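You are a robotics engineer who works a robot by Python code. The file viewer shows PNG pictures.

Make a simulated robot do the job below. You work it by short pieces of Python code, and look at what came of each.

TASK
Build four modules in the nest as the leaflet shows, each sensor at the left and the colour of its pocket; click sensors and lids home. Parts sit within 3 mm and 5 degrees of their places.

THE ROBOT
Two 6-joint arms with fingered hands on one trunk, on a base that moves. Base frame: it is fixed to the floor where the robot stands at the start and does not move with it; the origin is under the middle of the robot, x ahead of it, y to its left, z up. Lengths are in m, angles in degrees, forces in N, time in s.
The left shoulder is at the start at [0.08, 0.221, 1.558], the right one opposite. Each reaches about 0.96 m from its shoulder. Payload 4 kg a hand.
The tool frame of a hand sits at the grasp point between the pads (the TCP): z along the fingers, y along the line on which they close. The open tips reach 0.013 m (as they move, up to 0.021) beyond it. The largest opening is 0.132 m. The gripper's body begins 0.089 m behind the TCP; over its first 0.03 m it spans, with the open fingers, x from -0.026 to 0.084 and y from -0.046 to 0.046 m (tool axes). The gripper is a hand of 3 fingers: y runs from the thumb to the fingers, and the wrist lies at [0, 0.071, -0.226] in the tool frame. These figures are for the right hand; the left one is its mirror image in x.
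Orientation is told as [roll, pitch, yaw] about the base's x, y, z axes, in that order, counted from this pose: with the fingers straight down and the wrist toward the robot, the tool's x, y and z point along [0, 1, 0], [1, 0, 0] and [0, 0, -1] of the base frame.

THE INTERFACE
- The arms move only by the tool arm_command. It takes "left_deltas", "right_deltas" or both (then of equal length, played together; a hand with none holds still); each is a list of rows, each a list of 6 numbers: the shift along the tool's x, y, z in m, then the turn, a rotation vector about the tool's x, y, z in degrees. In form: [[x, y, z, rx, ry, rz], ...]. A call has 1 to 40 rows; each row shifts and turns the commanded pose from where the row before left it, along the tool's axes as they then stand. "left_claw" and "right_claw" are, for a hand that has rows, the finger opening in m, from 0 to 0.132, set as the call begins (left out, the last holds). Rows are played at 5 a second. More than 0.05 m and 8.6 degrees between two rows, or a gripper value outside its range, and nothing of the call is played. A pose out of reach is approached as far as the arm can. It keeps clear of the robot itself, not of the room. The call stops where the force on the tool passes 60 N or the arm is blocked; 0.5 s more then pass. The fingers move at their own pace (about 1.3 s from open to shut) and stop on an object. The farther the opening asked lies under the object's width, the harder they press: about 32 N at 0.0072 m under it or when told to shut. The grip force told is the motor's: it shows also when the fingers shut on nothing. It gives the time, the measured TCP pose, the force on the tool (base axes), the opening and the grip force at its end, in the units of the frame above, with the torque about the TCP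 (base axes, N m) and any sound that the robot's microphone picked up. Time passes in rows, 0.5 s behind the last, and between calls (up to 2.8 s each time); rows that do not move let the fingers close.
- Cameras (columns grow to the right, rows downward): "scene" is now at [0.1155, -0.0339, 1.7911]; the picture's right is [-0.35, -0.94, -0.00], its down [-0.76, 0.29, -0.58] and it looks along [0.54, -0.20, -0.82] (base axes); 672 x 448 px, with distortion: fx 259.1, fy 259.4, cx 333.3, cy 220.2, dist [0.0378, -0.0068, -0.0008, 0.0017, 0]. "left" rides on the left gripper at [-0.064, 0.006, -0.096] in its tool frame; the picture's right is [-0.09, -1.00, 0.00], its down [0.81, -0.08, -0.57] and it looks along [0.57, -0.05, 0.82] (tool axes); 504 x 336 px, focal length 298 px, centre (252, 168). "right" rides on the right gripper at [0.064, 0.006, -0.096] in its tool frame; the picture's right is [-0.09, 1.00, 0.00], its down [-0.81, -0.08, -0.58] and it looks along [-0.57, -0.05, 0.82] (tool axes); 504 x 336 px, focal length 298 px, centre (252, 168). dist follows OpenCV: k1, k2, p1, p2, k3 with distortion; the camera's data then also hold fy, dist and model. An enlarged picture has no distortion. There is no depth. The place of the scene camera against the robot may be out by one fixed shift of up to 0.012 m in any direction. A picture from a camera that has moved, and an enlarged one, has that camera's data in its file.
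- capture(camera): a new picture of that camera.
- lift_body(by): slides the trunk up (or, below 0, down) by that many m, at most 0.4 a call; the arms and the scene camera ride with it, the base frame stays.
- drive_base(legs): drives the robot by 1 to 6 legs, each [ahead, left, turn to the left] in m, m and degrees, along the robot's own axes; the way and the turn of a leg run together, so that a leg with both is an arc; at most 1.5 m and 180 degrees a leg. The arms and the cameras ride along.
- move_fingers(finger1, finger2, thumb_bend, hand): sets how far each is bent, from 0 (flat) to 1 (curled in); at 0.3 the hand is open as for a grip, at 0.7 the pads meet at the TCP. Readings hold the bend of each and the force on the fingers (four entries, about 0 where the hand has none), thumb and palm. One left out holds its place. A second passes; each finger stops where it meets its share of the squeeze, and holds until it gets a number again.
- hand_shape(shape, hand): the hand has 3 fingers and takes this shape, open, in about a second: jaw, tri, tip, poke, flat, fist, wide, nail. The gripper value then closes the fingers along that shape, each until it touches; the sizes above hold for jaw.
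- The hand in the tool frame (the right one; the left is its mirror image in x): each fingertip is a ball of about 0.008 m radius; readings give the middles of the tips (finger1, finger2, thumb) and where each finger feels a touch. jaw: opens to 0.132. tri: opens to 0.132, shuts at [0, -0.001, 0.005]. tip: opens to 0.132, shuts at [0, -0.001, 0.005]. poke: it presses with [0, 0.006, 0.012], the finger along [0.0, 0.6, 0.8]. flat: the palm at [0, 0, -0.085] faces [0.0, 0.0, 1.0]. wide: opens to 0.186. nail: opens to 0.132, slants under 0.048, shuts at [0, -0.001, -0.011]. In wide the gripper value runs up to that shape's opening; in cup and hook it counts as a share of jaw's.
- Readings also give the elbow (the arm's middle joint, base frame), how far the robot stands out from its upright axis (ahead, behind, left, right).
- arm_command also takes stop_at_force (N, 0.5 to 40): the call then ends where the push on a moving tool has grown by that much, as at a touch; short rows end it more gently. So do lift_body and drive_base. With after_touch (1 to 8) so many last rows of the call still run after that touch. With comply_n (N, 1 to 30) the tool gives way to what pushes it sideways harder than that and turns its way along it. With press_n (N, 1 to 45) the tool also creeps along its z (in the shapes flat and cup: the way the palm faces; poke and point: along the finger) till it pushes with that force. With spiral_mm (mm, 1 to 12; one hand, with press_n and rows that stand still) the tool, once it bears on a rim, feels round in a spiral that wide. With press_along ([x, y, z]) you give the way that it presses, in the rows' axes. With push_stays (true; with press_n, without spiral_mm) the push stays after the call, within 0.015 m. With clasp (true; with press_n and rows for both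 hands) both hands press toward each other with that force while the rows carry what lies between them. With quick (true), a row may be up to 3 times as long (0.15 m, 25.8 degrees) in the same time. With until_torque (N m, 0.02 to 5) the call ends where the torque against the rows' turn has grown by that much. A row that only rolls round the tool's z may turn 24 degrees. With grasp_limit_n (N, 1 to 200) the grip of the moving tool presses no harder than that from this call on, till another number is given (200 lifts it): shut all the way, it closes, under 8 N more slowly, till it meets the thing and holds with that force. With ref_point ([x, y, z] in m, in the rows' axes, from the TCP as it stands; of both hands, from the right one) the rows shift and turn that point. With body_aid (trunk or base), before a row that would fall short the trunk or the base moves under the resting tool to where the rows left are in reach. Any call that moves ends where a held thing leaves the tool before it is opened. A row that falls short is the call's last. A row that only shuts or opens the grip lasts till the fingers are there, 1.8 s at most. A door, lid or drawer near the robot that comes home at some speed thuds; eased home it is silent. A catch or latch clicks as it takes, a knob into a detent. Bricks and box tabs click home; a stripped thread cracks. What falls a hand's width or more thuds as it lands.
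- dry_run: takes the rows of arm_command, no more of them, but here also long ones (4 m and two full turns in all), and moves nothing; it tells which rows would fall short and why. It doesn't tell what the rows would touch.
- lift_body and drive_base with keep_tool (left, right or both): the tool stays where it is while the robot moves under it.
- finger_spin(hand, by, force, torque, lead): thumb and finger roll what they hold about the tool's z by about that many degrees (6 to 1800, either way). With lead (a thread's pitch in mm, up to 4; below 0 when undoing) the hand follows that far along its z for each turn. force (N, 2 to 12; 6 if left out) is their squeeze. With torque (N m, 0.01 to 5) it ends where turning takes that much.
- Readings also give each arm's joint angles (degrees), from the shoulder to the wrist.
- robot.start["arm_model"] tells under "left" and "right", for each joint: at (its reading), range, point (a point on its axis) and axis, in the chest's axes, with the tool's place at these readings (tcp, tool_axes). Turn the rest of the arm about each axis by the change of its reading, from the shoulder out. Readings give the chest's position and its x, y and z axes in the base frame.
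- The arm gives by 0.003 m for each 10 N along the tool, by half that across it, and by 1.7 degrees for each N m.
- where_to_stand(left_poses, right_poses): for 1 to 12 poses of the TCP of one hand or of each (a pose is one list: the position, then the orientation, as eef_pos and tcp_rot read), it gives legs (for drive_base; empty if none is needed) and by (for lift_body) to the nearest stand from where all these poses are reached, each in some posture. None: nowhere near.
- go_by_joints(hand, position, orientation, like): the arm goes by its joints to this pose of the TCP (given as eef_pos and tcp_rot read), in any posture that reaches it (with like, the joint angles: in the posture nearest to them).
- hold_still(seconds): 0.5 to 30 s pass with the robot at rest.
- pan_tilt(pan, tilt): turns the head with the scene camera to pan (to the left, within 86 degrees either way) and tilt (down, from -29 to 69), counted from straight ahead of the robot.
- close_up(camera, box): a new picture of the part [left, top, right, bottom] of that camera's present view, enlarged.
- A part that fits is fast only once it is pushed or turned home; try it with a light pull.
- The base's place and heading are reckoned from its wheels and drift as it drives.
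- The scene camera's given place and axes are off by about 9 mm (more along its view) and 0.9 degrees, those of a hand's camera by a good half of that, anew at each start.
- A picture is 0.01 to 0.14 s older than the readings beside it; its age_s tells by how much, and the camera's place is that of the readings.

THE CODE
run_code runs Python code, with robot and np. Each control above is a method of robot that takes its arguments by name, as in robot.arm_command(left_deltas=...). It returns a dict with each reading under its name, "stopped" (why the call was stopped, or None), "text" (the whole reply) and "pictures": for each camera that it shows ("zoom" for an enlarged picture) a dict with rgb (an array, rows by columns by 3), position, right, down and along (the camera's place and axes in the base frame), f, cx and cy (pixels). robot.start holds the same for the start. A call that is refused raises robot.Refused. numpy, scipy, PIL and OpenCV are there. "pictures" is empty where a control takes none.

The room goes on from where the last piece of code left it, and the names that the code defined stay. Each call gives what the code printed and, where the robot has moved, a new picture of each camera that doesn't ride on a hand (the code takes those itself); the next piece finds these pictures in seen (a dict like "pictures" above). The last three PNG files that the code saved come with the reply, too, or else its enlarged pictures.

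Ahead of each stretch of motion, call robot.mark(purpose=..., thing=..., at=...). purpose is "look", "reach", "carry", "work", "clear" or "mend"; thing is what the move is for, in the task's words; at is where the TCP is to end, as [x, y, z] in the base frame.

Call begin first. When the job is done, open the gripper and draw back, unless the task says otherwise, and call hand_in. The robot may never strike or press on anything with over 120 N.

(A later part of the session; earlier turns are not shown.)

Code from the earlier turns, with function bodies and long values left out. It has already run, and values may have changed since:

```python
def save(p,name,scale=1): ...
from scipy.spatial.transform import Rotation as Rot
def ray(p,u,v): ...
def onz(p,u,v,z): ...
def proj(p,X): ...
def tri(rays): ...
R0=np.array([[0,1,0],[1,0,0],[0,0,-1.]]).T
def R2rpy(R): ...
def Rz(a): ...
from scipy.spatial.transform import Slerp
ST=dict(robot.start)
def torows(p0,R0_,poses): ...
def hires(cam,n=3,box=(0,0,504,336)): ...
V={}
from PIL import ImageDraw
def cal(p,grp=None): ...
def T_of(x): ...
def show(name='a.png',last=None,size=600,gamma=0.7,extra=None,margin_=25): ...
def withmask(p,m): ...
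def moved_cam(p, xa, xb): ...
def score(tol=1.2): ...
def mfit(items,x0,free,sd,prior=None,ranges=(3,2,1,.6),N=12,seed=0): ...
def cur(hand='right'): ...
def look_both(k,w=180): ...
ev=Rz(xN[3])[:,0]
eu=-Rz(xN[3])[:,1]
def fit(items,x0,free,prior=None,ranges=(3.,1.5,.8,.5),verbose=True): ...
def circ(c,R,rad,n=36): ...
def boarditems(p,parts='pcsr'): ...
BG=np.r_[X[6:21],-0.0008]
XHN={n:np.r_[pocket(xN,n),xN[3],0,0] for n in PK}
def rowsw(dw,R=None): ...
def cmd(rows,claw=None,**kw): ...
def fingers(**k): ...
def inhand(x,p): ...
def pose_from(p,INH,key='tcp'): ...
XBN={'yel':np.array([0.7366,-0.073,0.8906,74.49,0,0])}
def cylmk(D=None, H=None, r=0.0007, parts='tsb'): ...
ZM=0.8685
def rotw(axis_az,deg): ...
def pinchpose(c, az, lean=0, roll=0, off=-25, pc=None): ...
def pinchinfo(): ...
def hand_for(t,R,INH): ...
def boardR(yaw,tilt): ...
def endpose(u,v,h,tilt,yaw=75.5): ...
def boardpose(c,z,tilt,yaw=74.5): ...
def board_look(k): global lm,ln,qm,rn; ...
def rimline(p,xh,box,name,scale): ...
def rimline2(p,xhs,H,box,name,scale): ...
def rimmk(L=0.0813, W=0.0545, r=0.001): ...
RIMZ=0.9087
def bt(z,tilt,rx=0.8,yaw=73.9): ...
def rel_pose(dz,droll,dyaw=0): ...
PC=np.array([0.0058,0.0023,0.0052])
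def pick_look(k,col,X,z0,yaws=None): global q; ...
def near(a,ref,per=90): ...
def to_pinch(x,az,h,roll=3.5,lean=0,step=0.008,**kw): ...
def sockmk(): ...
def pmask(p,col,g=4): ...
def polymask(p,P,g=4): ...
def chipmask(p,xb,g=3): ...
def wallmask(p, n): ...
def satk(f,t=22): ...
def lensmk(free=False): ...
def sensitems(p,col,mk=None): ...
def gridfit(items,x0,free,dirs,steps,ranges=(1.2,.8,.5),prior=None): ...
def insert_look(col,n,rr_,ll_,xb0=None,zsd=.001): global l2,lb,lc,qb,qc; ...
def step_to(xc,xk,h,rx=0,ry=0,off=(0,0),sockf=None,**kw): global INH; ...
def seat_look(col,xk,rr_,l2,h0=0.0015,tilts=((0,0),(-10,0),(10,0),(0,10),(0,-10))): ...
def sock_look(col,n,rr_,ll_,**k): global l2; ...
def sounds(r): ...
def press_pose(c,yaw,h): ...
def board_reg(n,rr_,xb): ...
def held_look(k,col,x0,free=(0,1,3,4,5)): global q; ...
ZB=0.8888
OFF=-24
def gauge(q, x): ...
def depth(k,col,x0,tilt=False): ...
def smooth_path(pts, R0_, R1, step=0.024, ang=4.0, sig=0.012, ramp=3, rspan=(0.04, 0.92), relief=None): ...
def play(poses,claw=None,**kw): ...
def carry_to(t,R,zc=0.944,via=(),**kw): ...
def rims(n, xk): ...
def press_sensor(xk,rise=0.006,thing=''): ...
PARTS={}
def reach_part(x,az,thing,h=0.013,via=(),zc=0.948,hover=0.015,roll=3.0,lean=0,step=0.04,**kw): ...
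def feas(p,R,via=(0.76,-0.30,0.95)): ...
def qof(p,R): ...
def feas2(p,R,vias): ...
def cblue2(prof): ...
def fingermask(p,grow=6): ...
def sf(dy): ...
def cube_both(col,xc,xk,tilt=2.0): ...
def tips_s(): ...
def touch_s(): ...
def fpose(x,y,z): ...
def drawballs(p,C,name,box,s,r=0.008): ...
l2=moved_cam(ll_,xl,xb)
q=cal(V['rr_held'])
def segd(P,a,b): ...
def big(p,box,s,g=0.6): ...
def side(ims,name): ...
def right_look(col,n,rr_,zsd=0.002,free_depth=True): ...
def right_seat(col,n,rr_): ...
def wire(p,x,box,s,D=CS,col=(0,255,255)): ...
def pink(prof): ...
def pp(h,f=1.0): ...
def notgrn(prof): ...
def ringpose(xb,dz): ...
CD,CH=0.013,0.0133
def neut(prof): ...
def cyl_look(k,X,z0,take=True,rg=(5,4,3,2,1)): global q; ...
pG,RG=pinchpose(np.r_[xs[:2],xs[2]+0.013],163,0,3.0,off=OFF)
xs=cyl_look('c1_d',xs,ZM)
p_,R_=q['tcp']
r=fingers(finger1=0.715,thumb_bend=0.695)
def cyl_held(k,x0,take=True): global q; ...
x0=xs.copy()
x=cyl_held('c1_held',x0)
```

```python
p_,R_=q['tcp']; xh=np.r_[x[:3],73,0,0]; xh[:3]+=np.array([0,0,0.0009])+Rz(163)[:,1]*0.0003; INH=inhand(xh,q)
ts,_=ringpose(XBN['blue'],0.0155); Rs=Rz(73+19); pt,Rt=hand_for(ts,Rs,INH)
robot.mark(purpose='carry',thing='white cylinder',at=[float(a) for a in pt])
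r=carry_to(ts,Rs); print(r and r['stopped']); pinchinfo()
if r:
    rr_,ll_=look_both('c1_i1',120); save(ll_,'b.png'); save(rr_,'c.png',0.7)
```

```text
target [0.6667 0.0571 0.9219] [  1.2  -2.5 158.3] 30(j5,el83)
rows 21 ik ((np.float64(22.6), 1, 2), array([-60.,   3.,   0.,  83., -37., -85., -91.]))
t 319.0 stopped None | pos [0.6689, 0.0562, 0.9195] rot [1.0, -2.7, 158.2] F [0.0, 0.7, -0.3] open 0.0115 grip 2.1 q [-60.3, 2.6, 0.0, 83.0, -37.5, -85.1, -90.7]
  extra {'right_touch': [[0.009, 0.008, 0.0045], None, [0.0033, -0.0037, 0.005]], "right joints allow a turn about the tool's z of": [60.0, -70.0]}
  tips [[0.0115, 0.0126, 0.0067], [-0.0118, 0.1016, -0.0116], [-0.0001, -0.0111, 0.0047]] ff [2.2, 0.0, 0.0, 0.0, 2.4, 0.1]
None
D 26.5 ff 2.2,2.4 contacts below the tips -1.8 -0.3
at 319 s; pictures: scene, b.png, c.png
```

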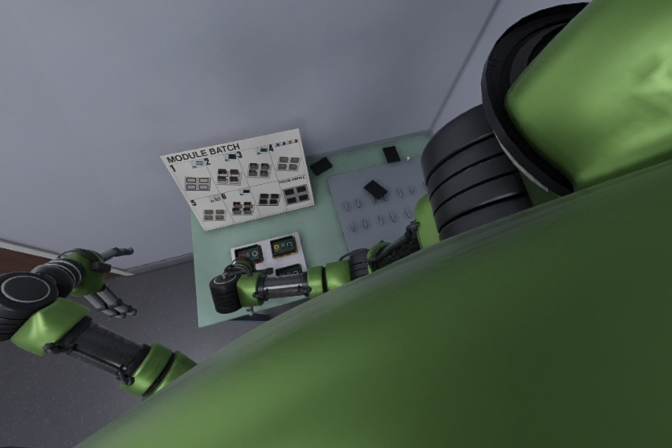

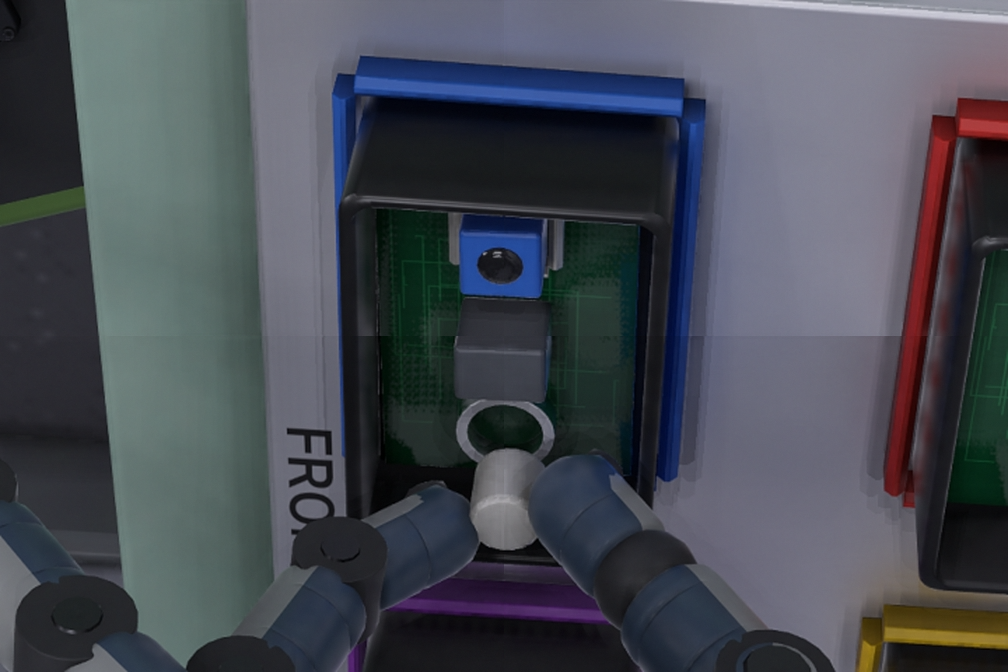

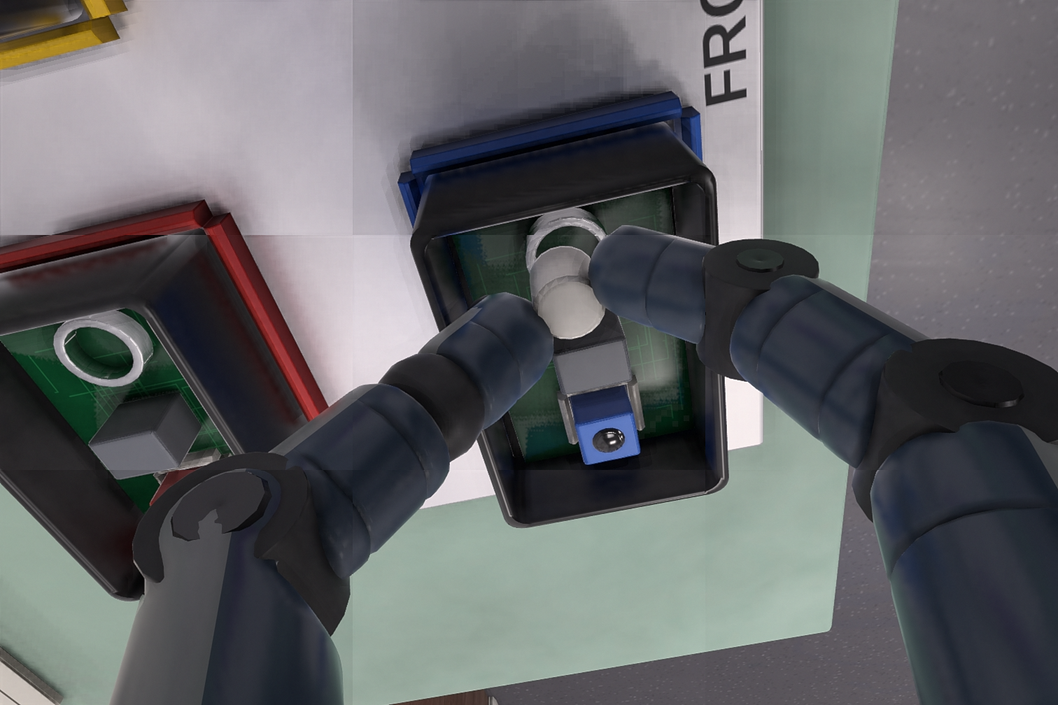

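```python
def cylpts(x,D=None,H=None):
    t,R=T_of(x); a=np.linspace(0,2*np.pi,24,endpoint=False); D=D or CD; H=H or CH
    return t+np.vstack([np.c_[D/2*np.cos(a),D/2*np.sin(a),0*a+z] for z in (0,H)])@R.T
def ring_look(n,rr_,ll_,x0=None,cal_=False,use_left=True,tsd=4):
    global l2
    xb0=np.r_[XBN[n][:2],ZB,XBN[n][3],0,0]; x0=pose_from(rr_,INH) if x0 is None else x0
    qc=withmask(rr_,fingermask(rr_,3)); pr={4:(x0[4],tsd),5:(x0[5],tsd)}
    xr=mfit([(qc,cylmk(CD,CH),'light')],x0,[0,1],{0:.0007,1:.0007},N=5,ranges=(1.5,1,.6,.4))
    qb=withmask(rr_,fingermask(rr_,4)|polymask(rr_,cylpts(xr),3))
    xb=gridfit(boarditems(qb,'r'),xb0,[0,1],[ev,eu],[(a/1000,b/1000) for a in np.arange(-4,4.1,1) for b in np.arange(-3,3.1,1.5)]); L1=fit.last
    ts,Rs=ringpose(xb,0); f=lambda x:(np.round((x[:3]-ts)@Rs*1000,2),np.round(Rz(x[3]-xb[3])[:2,:2]@x[4:6],1))
    print('ring moved',np.round((xb[:3]-xb0[:3])@Rs*1000,2),'expected',f(x0),'right only',f(xr))
    lb=withmask(ll_,fingermask(ll_,4)|polymask(ll_,cylpts(xr)+ev*0.0,3)|polymask(ll_,cylpts(xr)-ev*0.002,3)|chipmask(ll_,np.r_[xb[:3]-ev*0.002,xb[3:]],1))
    xl=gridfit(boarditems(lb,'r'),xb,[0,1],[ev,eu],[(a/1000,b/1000) for a in range(-6,3,1) for b in (-2,-.5,1)])
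    l2=moved_cam(ll_,xl,xb); lb=withmask(ll_,fingermask(ll_,4)|polymask(l2,cylpts(xr),3)|chipmask(l2,xb,2)); xl=fit(boarditems(lb,'r'),xl,[0,1],ranges=(.6,.4)); L2=fit.last; l2=moved_cam(ll_,xl,xb)
    print('left sees it at',np.round((xl[:3]-xb[:3])@Rs*1000,2))
    lc=withmask(l2,fingermask(l2,3)); xll=gridfit([(lc,cylmk(CD,CH),'light')],xr,[0,1],[ev,eu],[(a/1000,b/1000) for a in range(-3,4,1) for b in (-1,0,1)])
    nrm=lambda v:v/np.linalg.norm(v); c1=xr[:3]+[0,0,CH/2]; c2=xll[:3]+[0,0,CH/2]; d1=nrm(c1-rr_['position']); d2=nrm(c2-l2['position']); s=np.linalg.lstsq(np.c_[d1,-d2],c2-c1,rcond=None)[0]; miss=c1+d1*s[0]-c2-d2*s[1]
    xc=xr.copy(); xc[:3]+=d1*s[0]; print('crossed',f(xc),'miss',np.round(miss@Rs*1000,2))
    its=[(qc,cylmk(CD,CH),'light'),(lc,cylmk(CD,CH),'light')]
    xc=mfit(its,xc,[0,1,2,4,5],{4:2,5:2},prior=pr,N=5,ranges=(.8,.5,.35)); L3=fit.last; print('BOTH',f(xc),'middle',np.round((xc[:3]+T_of(xc)[1][:,2]*CH/2-ts)@Rs*1000,2))
    if cal_:
        x8=fit([(qc,cylmk(),'light'),(lc,cylmk(),'light')],np.r_[xc,CD,CH],[0,1,2,4,5,6,7],prior=pr,ranges=(.5,.35)); print('size',x8[6:]*1000,f(x8))
    p_,R_=rr_['tcp']; print('tips',np.round((p_+np.array(ST['right_fingertips'])@R_.T-ts)@Rs*1000,1)[[0,2]].tolist())
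    show('a.png',last=L1+L2+L3,size=450); return xb,xc
xb,xc=ring_look('blue',rr_,ll_,cal_=True)
```

```text
  best 28
   n 28/48 med|e| 0.59px in1px 0.93 px/mm 7.7
   sd [0.12 0.13]
   n 19/48 med|e| 0.40px in1px 0.84 px/mm 6.8
   sd [0.16 0.17]
ring moved [ 2.35 -1.04  0.  ] expected (array([-1.31, -2.31, 14.87]), array([ 0.1, -0.3])) right only (array([-1.28, -2.1 , 14.87]), array([ 0.1, -0.3]))
   n 29/48 med|e| 0.24px in1px 1.00 px/mm 5.4
   sd [0.12 0.18]
   n 30/48 med|e| 0.23px in1px 1.00 px/mm 5.4
   sd [0.1  0.16]
left sees it at [-3.45  1.29  0.  ]
   n 27/48 med|e| 0.22px in1px 0.96 px/mm 5.6
   sd [0.16 0.15]
crossed (array([-1.07, -2.1 , 14.5 ]), array([ 0.1, -0.3])) miss [-0.   -0.04 -0.  ]
  best 55
   n 28/48 med|e| 0.39px in1px 0.96 px/mm 7.7
   n 27/48 med|e| 0.43px in1px 0.96 px/mm 5.6
   sd [0.16 0.19 0.12 1.6  1.64]
BOTH (array([-1.27, -2.08, 14.55]), array([0.2, 1.7])) middle [-1.08 -2.1  21.2 ]
   n 28/48 med|e| 0.11px in1px 1.00 px/mm 7.7
   n 26/48 med|e| 0.11px in1px 0.96 px/mm 5.6
   sd [0.15 0.2  0.23 1.5  1.73 0.18 0.36]
size [13.1544 13.2933] (array([-1.16, -2.09, 14.54]), array([0.1, 0.7]))
tips [[-5.0, 9.8, 25.9], [3.4, -15.2, 26.6]]
at 319 s; pictures: a.png
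```

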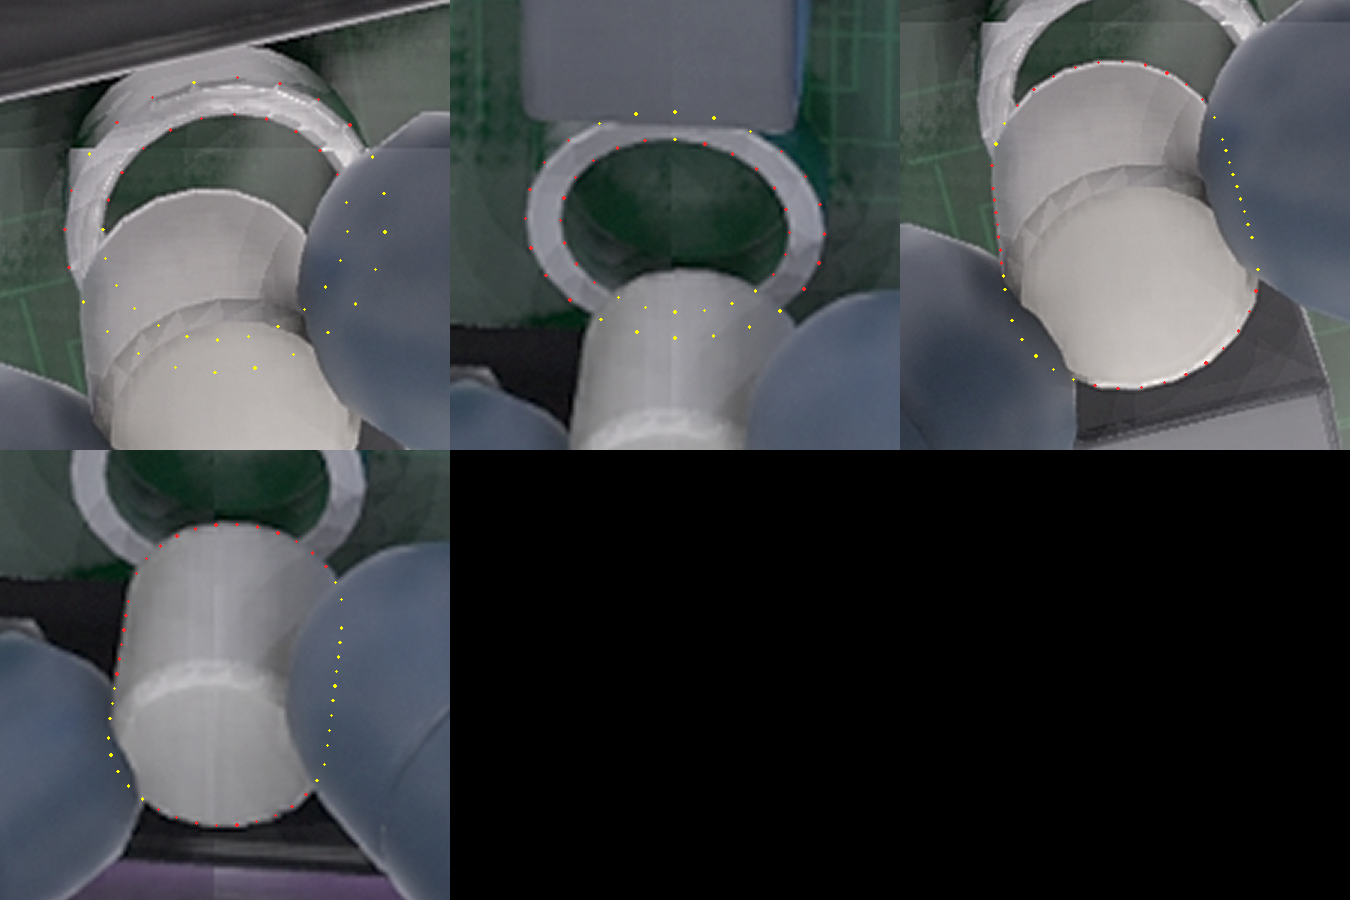

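```python
CD=0.01315
print(XHN)
ts,Rs=ringpose(xb,0); S0=(ts.copy(),Rs.copy())
for p,uvs in ((l2,[(345,480),(341,300),(657,480),(668,300),(500,563)]),(rr_,[(440/.7,240/.7),(690/.7,184/.7),(720/.7,400/.7),(420/.7,290/.7)])):
    print([np.round((onz(p,u,v,RIMZ)-ts)@Rs*1000,1).tolist() for u,v in uvs])
```

```text
{'blue': array([ 0.6696,  0.075 ,  0.8762, 74.5845,  0.    ,  0.    ]), 'red': array([ 0.77  ,  0.0474,  0.8762, 74.5845,  0.    ,  0.    ]), 'pur': array([ 0.6366, -0.0446,  0.8762, 74.5845,  0.    ,  0.    ]), 'yel': array([ 0.737 , -0.0723,  0.8762, 74.5845,  0.    ,  0.    ])}
[[0.3, 27.2, 19.9], [41.4, 26.3, 19.9], [4.2, -28.5, 19.9], [45.1, -28.9, 19.9], [-18.2, -0.5, 19.9]]
[[-16.5, -22.0, 19.9], [-15.8, 22.9, 19.9], [34.2, 25.3, 19.9], [-7.8, -28.7, 19.9]]
at 319 s; pictures: none, as the robot has not moved
```

```python
XBN['blue'][:2]=xb[:2]
def ring_step(xc,xb,h,off=(0,0),dyaw=0,tilt=(0,0),level=1.0,**kw):
    global INH
    INH=inhand(xc,rr_); ts,Rs=ringpose(xb,h); ts=ts+Rs@np.r_[off,0]
    Rt=Rot.from_rotvec(Rs@np.radians(np.r_[tilt,0])).as_matrix()@T_of(np.r_[0,0,0,xc[3]+dyaw,xc[4:6]*(1-level)])[1]
    pt,Rt=hand_for(ts,Rt,INH); p0,R_=cur(); mid=np.r_[pt[:2],max(pt[2],p0[2]*0.7+pt[2]*0.3)]
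    print('move',np.round((pt-p0)@Rs*1000,2))
    return cmd(torows(p0,R_,[(mid,Rt),(pt,Rt)] if p0[2]-pt[2]>0.002 else [(pt,Rt)]),**kw)
xc[4:6]=(0.1,0.7); xc[:3]=ts+Rs@np.array([-1.16,-2.09,14.54])/1000
r=ring_step(xc,xb,0.0112,off=(0,0.0011),dyaw=6.5,tilt=(-1.5,0),grasp_limit_n=2); pinchinfo()
rr_,ll_=look_both('c1_i2',96); xb,xc=ring_look('blue',rr_,ll_)
```

```text
move [ 1.18  4.28 -3.23]
t 319.9 stopped None | pos [0.6642, 0.0595, 0.9175] rot [0.5, -1.6, 165.0] F [-0.1, -0.1, -0.7] open 0.0126 grip 1.8 q [-61.6, 1.2, 0.0, 83.9, -38.6, -80.9, -94.3]
  extra {'right_touch': [[0.0095, 0.0068, 0.0063], None, [0.0024, -0.0055, 0.0052]], "right joints allow a turn about the tool's z of": [70.0, -60.0]}
  tips [[0.0115, 0.0126, 0.0067], [-0.0118, 0.1016, -0.0116], [0.0001, -0.0121, 0.0048]] ff [1.3, 0.0, 0.1, 0.1, 1.3, 0.0]
D 27.3 ff 1.3,1.3 contacts below the tips 0.0 -0.1
  best 19
   n 25/48 med|e| 0.55px in1px 0.68 px/mm 7.7
   sd [0.16 0.13]
   n 21/48 med|e| 0.29px in1px 0.86 px/mm 7.0
   sd [0.15 0.16]
ring moved [-1.01  0.18  0.  ] expected (array([-0.27,  1.6 , 10.88]), array([-1.3,  0.3])) right only (array([-0.64,  0.78, 10.88]), array([-1.3,  0.3]))
   n 21/48 med|e| 0.20px in1px 0.86 px/mm 6.8
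   sd [0.15 0.19]
   n 20/48 med|e| 0.18px in1px 0.90 px/mm 6.8
   sd [0.13 0.16]
left sees it at [-2.38  1.04  0.  ]
   n 28/48 med|e| 0.48px in1px 0.68 px/mm 6.9
   sd [0.18 0.16]
crossed (array([-0.8 ,  0.77, 11.17]), array([-1.3,  0.3])) miss [-0.01 -0.18 -0.01]
  best 49
   n 27/48 med|e| 0.21px in1px 0.93 px/mm 7.7
   n 26/48 med|e| 0.19px in1px 0.92 px/mm 7.0
   sd [0.16 0.18 0.1  1.5  1.46]
BOTH (array([-0.92,  1.34, 11.11]), array([2.4, 1.2])) middle [-0.78  1.07 17.76]
tips [[-5.6, 13.2, 22.0], [5.5, -11.7, 23.1]]
at 320 s; pictures: scene, a.png
```

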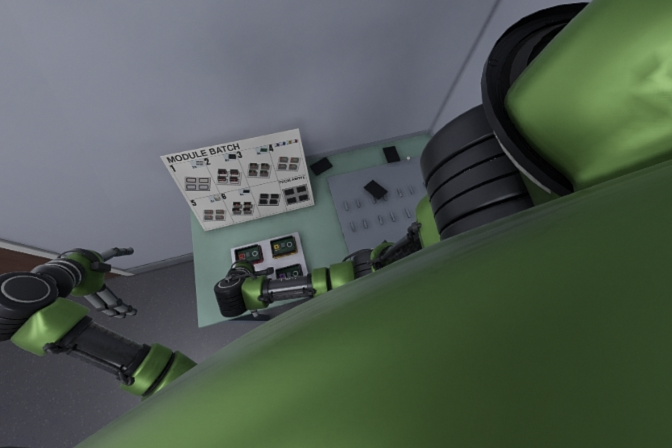

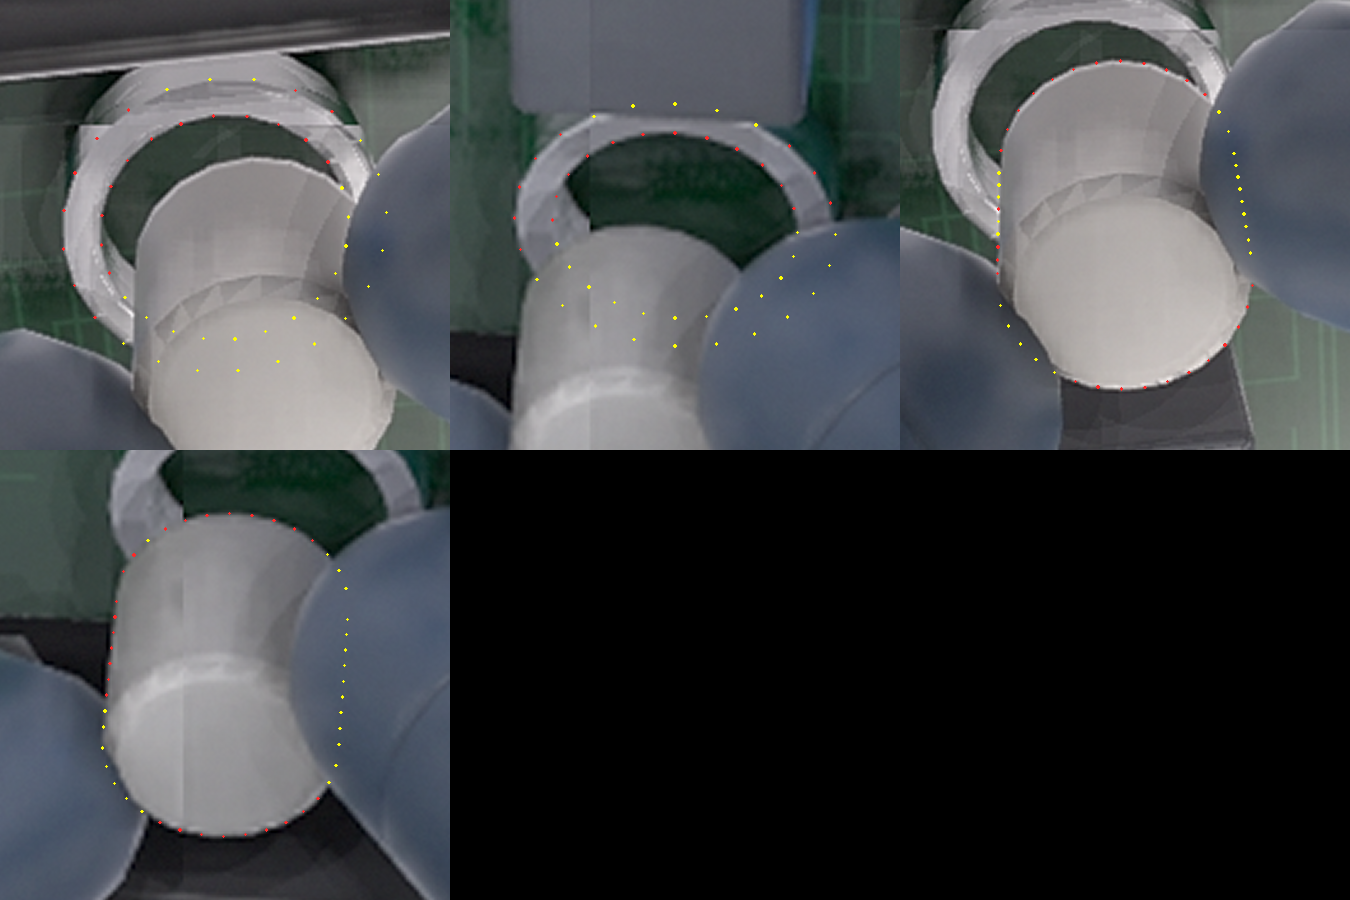

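```python
XBN['blue'][:2]=xb[:2]
r=ring_step(xc,xb,0.0101,off=(0,0)); pinchinfo()
rr_,ll_=look_both('c1_i3',96); xb,xc=ring_look('blue',rr_,ll_)
```

```text
move [ 0.55 -0.63 -0.85]
t 320.5 stopped None | pos [0.6647, 0.0599, 0.9155] rot [-0.8, 0.8, 164.8] F [0.0, 0.5, 0.9] open 0.0126 grip 1.2 q [-62.8, 0.5, 0.0, 84.0, -41.0, -80.2, -91.8]
  extra {'right_touch': [[0.0086, 0.0074, 0.0061], None, [0.0029, -0.0053, 0.0051]], "right joints allow a turn about the tool's z of": [70.0, -60.0]}
  tips [[0.0115, 0.0131, 0.0052], [-0.0118, 0.1016, -0.0116], [0.0001, -0.0121, 0.0048]] ff [1.3, 0.0, 0.0, 0.1, 1.3, 0.0]
D 27.7 ff 1.3,1.3 contacts below the tips 1.0 0.2
  best 27
   n 30/48 med|e| 0.27px in1px 0.87 px/mm 7.7
   sd [0.12 0.11]
   n 22/48 med|e| 0.35px in1px 0.86 px/mm 7.1
   sd [0.15 0.17]
ring moved [1.07 1.96 0.  ] expected (array([ 0.44,  0.3 , 10.08]), array([ 0.1, -0. ])) right only (array([ 0.44,  0.31, 10.08]), array([ 0.1, -0. ]))
   n 14/48 med|e| 0.14px in1px 0.93 px/mm 6.8
   sd [0.19 0.23]
   n 18/48 med|e| 0.20px in1px 0.89 px/mm 6.8
   sd [0.14 0.16]
left sees it at [-3.48 -0.94  0.  ]
   n 27/48 med|e| 0.20px in1px 0.96 px/mm 6.9
   sd [0.16 0.15]
crossed (array([ 0.35,  0.31, 10.23]), array([ 0.1, -0. ])) miss [-0.   -0.07 -0.  ]
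  best 52
   n 28/48 med|e| 0.18px in1px 0.93 px/mm 7.7
   n 26/48 med|e| 0.22px in1px 0.96 px/mm 7.0
   sd [0.18 0.18 0.1  1.62 1.47]
BOTH (array([ 0.33,  0.4 , 10.23]), array([0.6, 0.1])) middle [ 0.35  0.33 16.88]
tips [[-4.5, 13.1, 21.9], [6.6, -12.2, 22.7]]
at 321 s; pictures: scene, a.png
```

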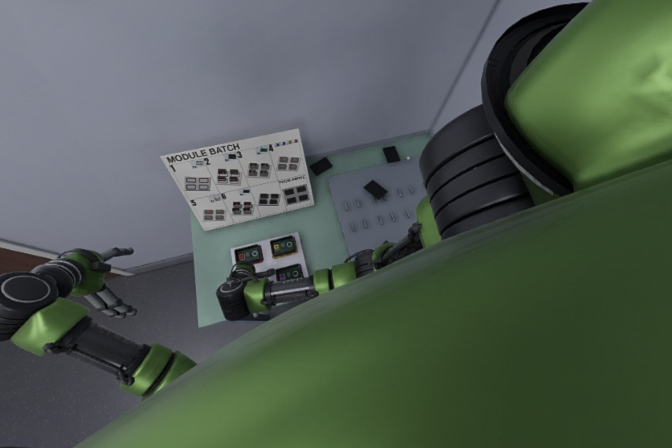

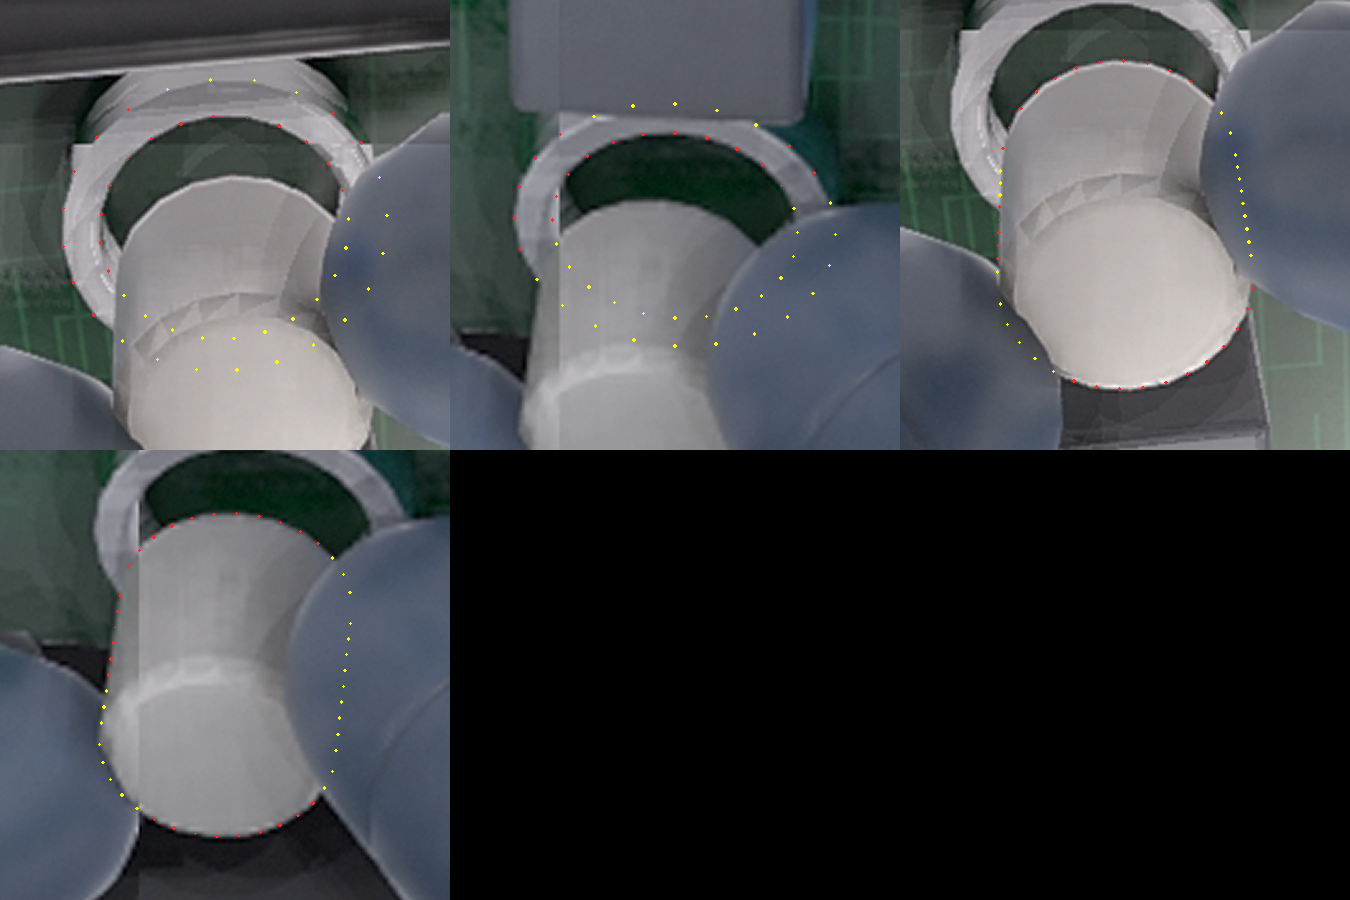

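```python
r=fingers(finger1=0.652,thumb_bend=0.674); print(sounds(r))
rr_,ll_=look_both('c1_i4',96); side([big(rr_,(640,220,1000,560),2),big(ll_,(330,250,690,590),2)],'b.png')
```

```text
t 321.8 stopped None | pos [0.665, 0.0597, 0.9157] rot [-0.6, 0.8, 164.9] F [-0.1, 0.0, -0.6] open 0.0172 grip 0.3 q [-62.8, 0.5, 0.0, 84.1, -41.0, -80.2, -91.9]
  extra {'left_mean force': [0.28, 0.33, 0.2], 'right_mean force': [-0.02, 0.18, -0.22]}
  tips [[0.0132, 0.0149, 0.0057], [-0.0118, 0.1016, -0.0116], [-0.0009, -0.015, 0.0051]] bend [0.65, 0.03, 0.68] ff [0.2, 0.0, 0.1, 0.0, 0.1, 0.0]
[]
at 322 s; pictures: scene, b.png
```

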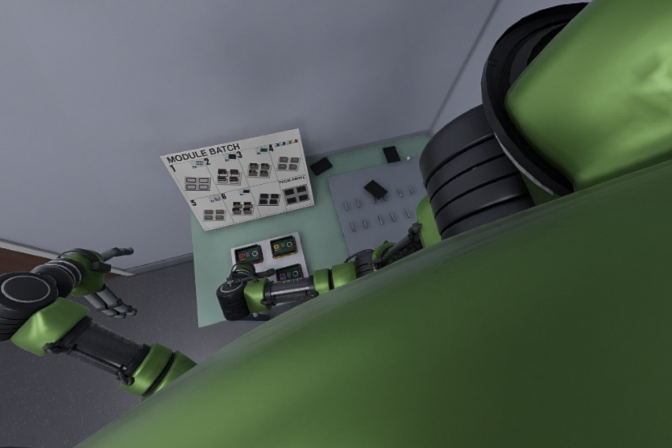

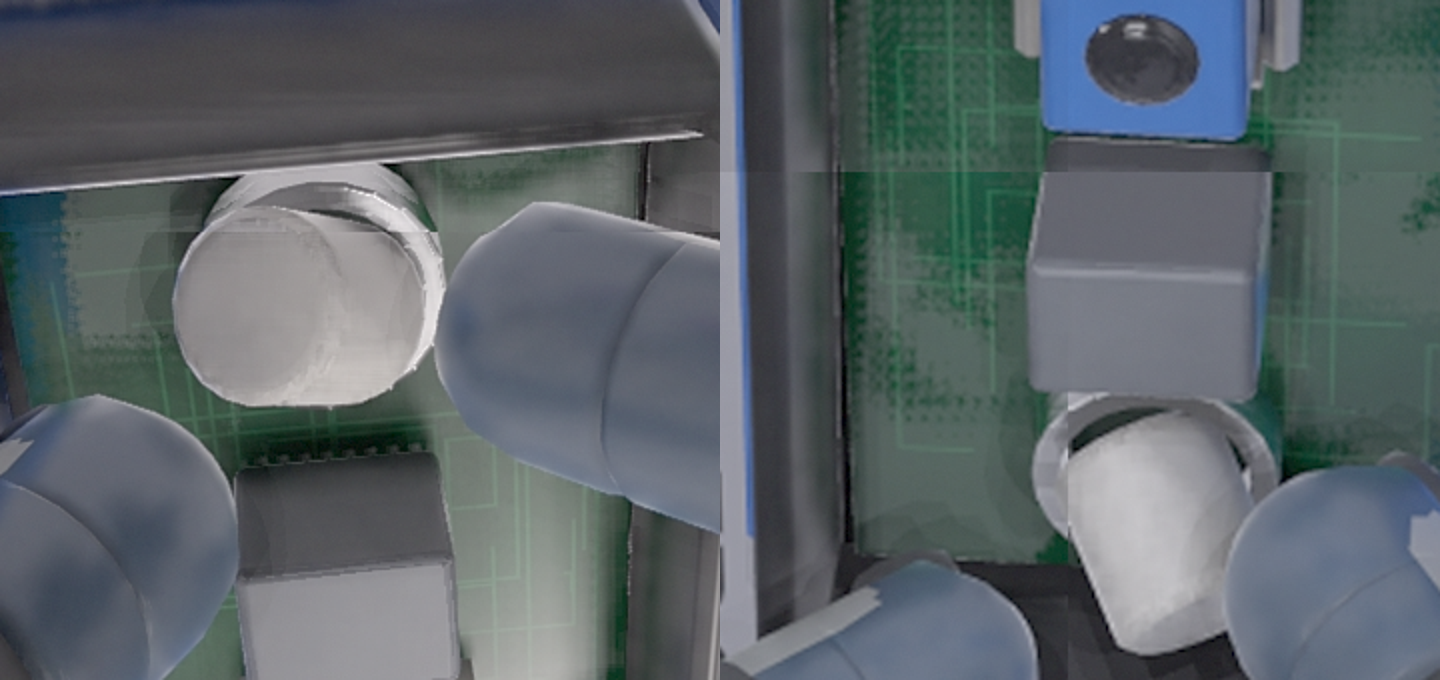

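```python
def axis_x(t,az,tilt): # bottom middle t, top leaning toward az (base frame) by tilt
    R=Rot.from_rotvec(np.radians(tilt)*np.array([-np.sin(np.radians(az)),np.cos(np.radians(az)),0])).as_matrix(); e=Rot.from_matrix(R).as_euler('xyz',degrees=True); return np.r_[t,e[2],e[0],e[1]]
def tilt_look(n,rr_,ll_,guess,free_ring=True):
    global l2
    xb0=np.r_[XBN[n][:2],ZB,XBN[n][3],0,0]
    qb=withmask(rr_,fingermask(rr_,4)); lb=withmask(ll_,fingermask(ll_,4))
    return
# the board has not moved: keep the registration of the last look
p3=cal(V['rc1_i3']); print((rr_['position']-p3['position'])*1000)
ts,Rs=ringpose(xb,0); S0=(ts.copy(),Rs.copy())
l3=dict(l2); l2=dict(ll_); 
for k in ('position','right','down','along'): l2[k]=l3[k]
print(l3['cx'],l2['cx'],l3['cy'],l2['cy'])
r3=dict(rr_)
for k in ('position','right','down','along'): r3[k]=p3[k]
qc=withmask(r3,fingermask(r3,3)); lc=withmask(l2,fingermask(l2,3))
Xt,e=tri([ray(r3,640+257/2,220+307/2),ray(l2,330+(1185-720)/2,250+622/2)]); print('top',(Xt-ts)@Rs*1000,e)
its=[(qc,cylmk(CD,CH,parts='ts'),'light'),(lc,cylmk(CD,CH,parts='tsb'),'light')]
best=None
for az in (-150,-135,-120):
  for tl in (20,27,34):
    x0=axis_x(ts,xb[3]+az,tl); x0[:3]=Xt-T_of(x0)[1][:,2]*CH
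    x=fit(its,x0,[0,1,2,4,5],ranges=(1.5,1,.6,.4),verbose=False); s=score()
    if best is None or s>best[0]: best=(s,x)
xt=fit(its,best[1],[0,1,2,4,5],ranges=(.5,.35)); a=T_of(xt)[1][:,2]@Rs
print('bottom',(xt[:3]-ts)@Rs*1000,'top',(xt[:3]-ts)@Rs*1000+a*CH*1000,'tilt',np.degrees(np.arccos(a[2])),'az',np.degrees(np.arctan2(a[1],a[0])))
def cylwire(p,x,box,s):
    im=big(p,box,s,0.7); d=ImageDraw.Draw(im); C=(proj(p,cylpts(x))-box[:2])*s
    for k in (0,24): d.line([tuple(c) for c in C[k:k+24]]+[tuple(C[k])],fill=(255,0,0))
    for rad in (BG[12],BG[13]):
        C=(proj(p,circ(S0[0]+[0,0,BG[14]],S0[1],rad,40)[0])-box[:2])*s; d.line([tuple(c) for c in C]+[tuple(C[0])],fill=(0,255,255))
    return im
side([cylwire(r3,xt,np.array([700,270,900,470]),3.5),cylwire(l2,xt,np.array([450,410,650,610]),3.5)],'b.png'); side([big(r3,np.array([700,270,900,470]),3.5,1),big(l2,np.array([450,410,650,610]),3.5,1)],'c.png')
```

```text
[ 0.3019 -0.099   0.3022]
882.0 882.0 168.0 168.0
top [-5.0989 -3.3502 14.7727] [np.float64(0.00042172511013417), np.float64(0.0004217251101341699)]
   n 34/34 med|e| 0.24px in1px 0.97 px/mm 7.4
   n 27/48 med|e| 0.35px in1px 0.67 px/mm 6.8
   sd [0.26 0.17 0.16 1.16 2.31]
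bottom [1.7771 1.8349 3.7449] top [-4.7039 -3.9879 13.7939] tilt 40.925354704987456 az -138.06176505545477
at 322 s; pictures: b.png, c.png
```

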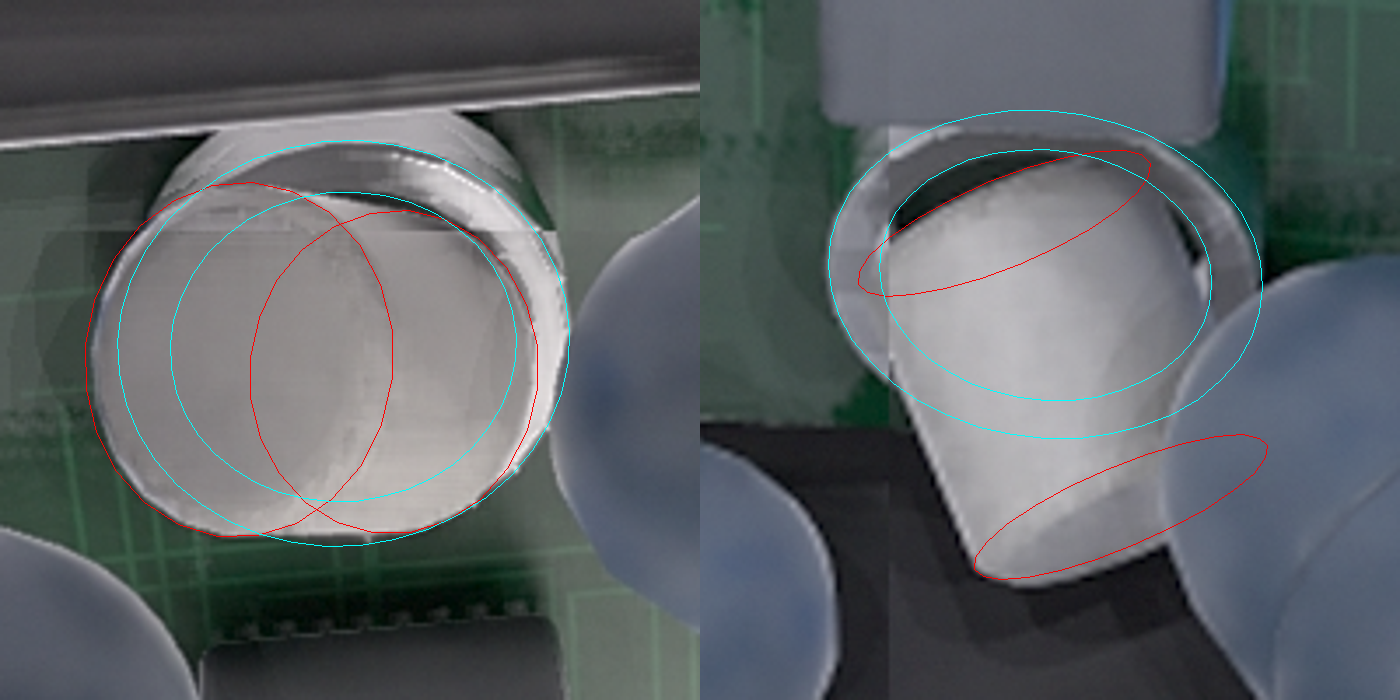

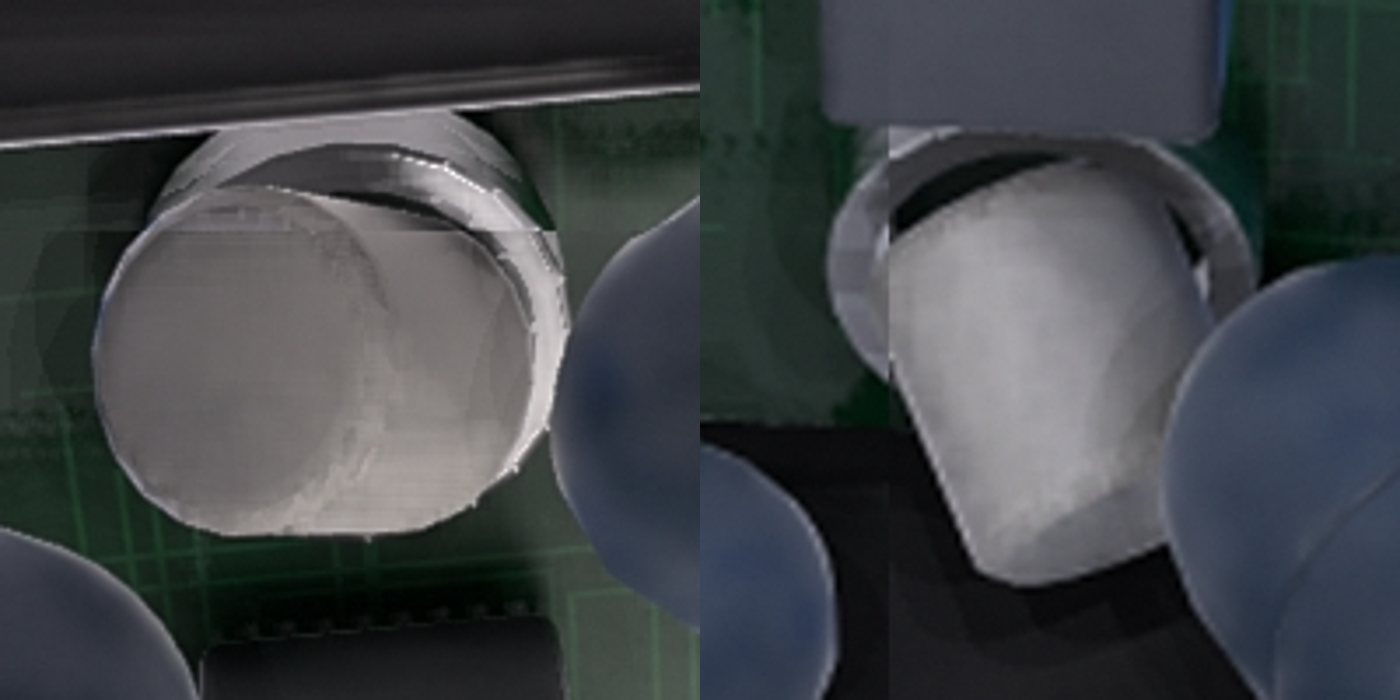

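```python
rad=Rs@np.array([np.cos(np.radians(42)),np.sin(np.radians(42)),0])
Rn=rotw(xb[3],-6.0)@Rz(150)@R0; F1=np.array([0.0118,0.0046,0.0033])
def bpose(r_,z,lat=0): return ts+rad*r_/1000+np.cross([0,0,1],rad)*lat/1000+[0,0,z/1000]-Rn@F1,Rn
robot.mark(purpose='mend',thing='white cylinder',at=[float(a) for a in bpose(-3.9,28.5)[0]])
r=cmd(rowsw([[0,0,0.005],[0,0,0.005]])); print(tips_s())
r=fingers(finger1=0.72,thumb_bend=0.72)
p0,R_=cur(); Sl=Slerp([0,1],Rot.from_matrix([R_,Rn])); pe=bpose(-3.9,29)[0]
P=[(p0+(pe-p0)*np.array([f,f,g]),Sl(f).as_matrix()) for f,g in ((0.3,0.0),(0.7,0.3),(1,1))]
r=cmd(torows(p0,R_,P),grasp_limit_n=30); print(tips_s())
rr_,ll_=look_both('c1_m1',96); side([big(rr_,(600,200,1000,600),1.8),big(ll_,(300,230,700,630),1.8)],'b.png')
```

```text
t 322.7 stopped None | pos [0.6664, 0.0586, 0.9258] rot [-0.8, 0.9, 164.9] F [0.0, 0.9, 0.6] open 0.0182 grip 0.0 q [-62.7, 0.2, 0.0, 86.2, -40.8, -81.4, -93.1]
  extra {"right joints allow a turn about the tool's z of": [60.0, -60.0]}
  tips [[0.0113, 0.0162, 0.0059], [-0.0118, 0.1016, -0.0116], [-0.0009, -0.015, 0.0051]] ff [0.0, 0.1, 0.1, 0.1, 0.0, 0.1]
[[ -4.9  13.8  31.4]
 [  6.9 -17.5  32.8]]
t 324.0 stopped None | pos [0.6665, 0.0588, 0.9259] rot [-0.7, 0.7, 165.0] F [0.3, 0.1, -0.3] open 0.006 grip 0.2 q [-62.7, 0.2, 0.0, 86.2, -40.8, -81.4, -93.1]
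  extra {'left_mean force': [-0.19, -0.04, 0.31], 'right_mean force': [0.11, 0.11, -0.01]}
  tips [[0.012, 0.0107, 0.0038], [-0.0118, 0.1016, -0.0116], [0.0003, -0.0071, 0.0025]] bend [0.69, 0.03, 0.71] ff [0.1, 0.0, 0.1, 0.1, 0.0, 0.0]
t 325.1 stopped None | pos [0.6727, 0.0584, 0.9209] rot [-1.7, 5.9, 149.9] F [0.1, -0.2, 0.6] open 0.0012 grip 0.1 q [-64.7, 3.8, 0.0, 80.0, -45.4, -90.9, -78.1]
  extra {"right joints allow a turn about the tool's z of": [50.0, -80.0]}
  tips [[0.0112, 0.0044, 0.0021], [-0.0118, 0.1016, -0.0116], [-0.0006, -0.0057, 0.0025]] ff [0.0, 0.1, 0.1, 0.1, 0.1, 0.1]
[[ -2.   -1.4  29.5]
 [  6.6 -14.3  30.4]]
at 325 s; pictures: scene, b.png
```

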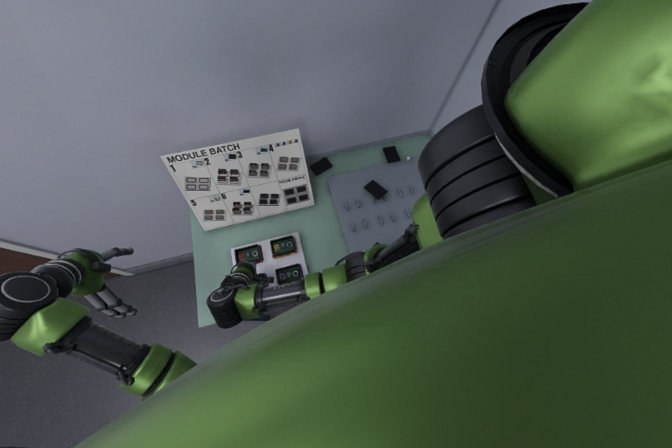

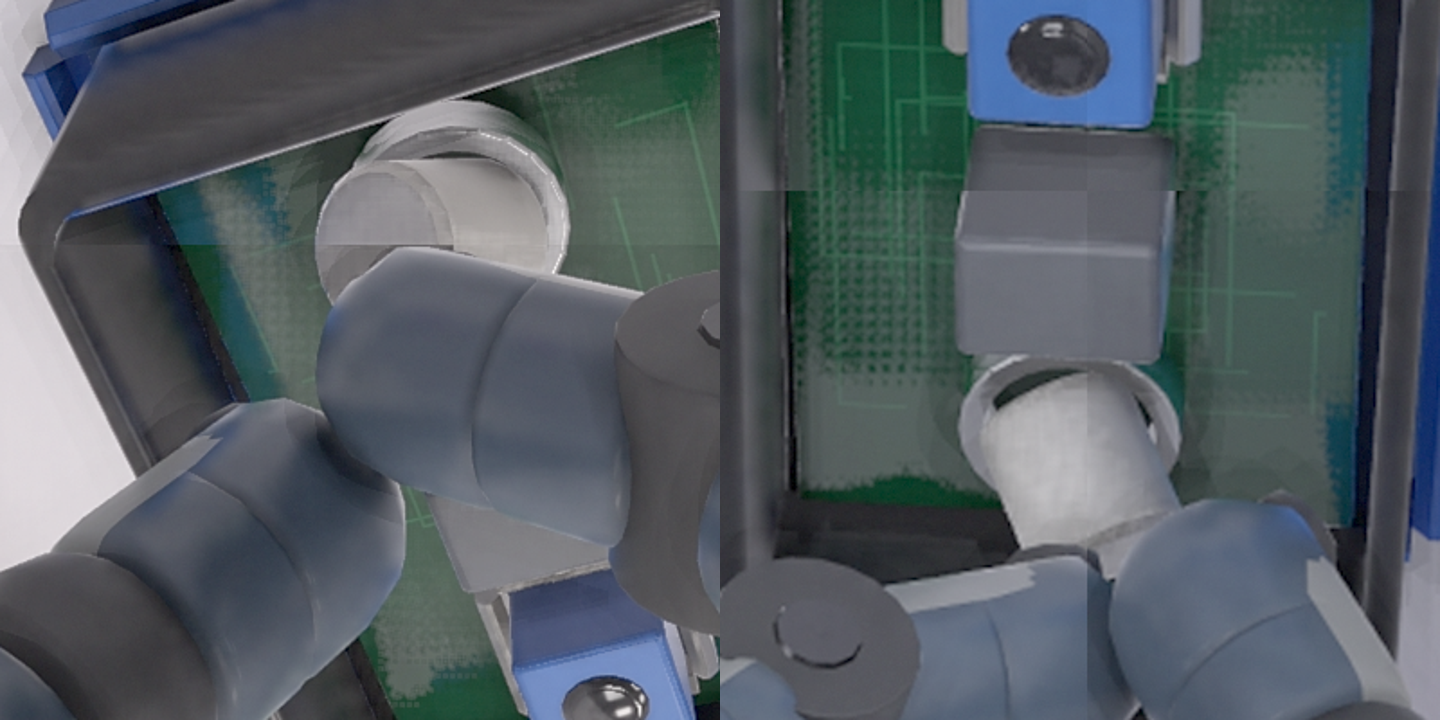

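```python
def reg_pair(rr_,ll_,xb,xcyl):
    qb=withmask(rr_,fingermask(rr_,4)|polymask(rr_,cylpts(xcyl),8))
    xr=gridfit(boarditems(qb,'r'),xb,[0,1],[ev,eu],[(a/1000,b/1000) for a in np.arange(-3,3.1,1) for b in np.arange(-3,3.1,1)]); L=fit.last
    r3=moved_cam(rr_,xr,xb); print('ring moved',np.round((xr[:3]-xb[:3])@Rz(xb[3])*1000,2))
    l3=dict(ll_)
    for k in ('position','right','down','along'): l3[k]=l2[k]
    lb=withmask(l3,fingermask(l3,4)|polymask(l3,cylpts(xcyl),4)|chipmask(l3,xb,2))
    xl=gridfit(boarditems(lb,'r'),xb,[0,1],[ev,eu],[(a/1000,b/1000) for a in np.arange(-2,2.1,1) for b in np.arange(-2,2.1,1)]); print('left: moved',np.round((xl[:3]-xb[:3])@Rz(xb[3])*1000,2))
    show('a.png',last=L+fit.last,size=400); return r3,moved_cam(l3,xl,xb)
r3,l3=reg_pair(rr_,ll_,xb,xt)
pn,Rn_=r3['tcp_n']; Bc=pn+Rn_@F1; print('ball',np.round((Bc-ts)@Rs*1000,1))
drawballs(l3,[Bc],'b.png',np.array([300,330,700,672]),1.8); drawballs(r3,[Bc],'c.png',np.array([600,200,1000,600]),1.5)
```

```text
n 14/48 med|e| 0.43px in1px 0.71 px/mm 7.1
   sd [0.23 0.22]
ring moved [-2.4   0.01  0.  ]
   n 15/48 med|e| 0.34px in1px 1.00 px/mm 6.8
   sd [0.18 0.24]
left: moved [-0.56  0.3   0.  ]
ball [-0.2 -1.2 28.2]
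at 325 s; pictures: a.png, b.png, c.png
```

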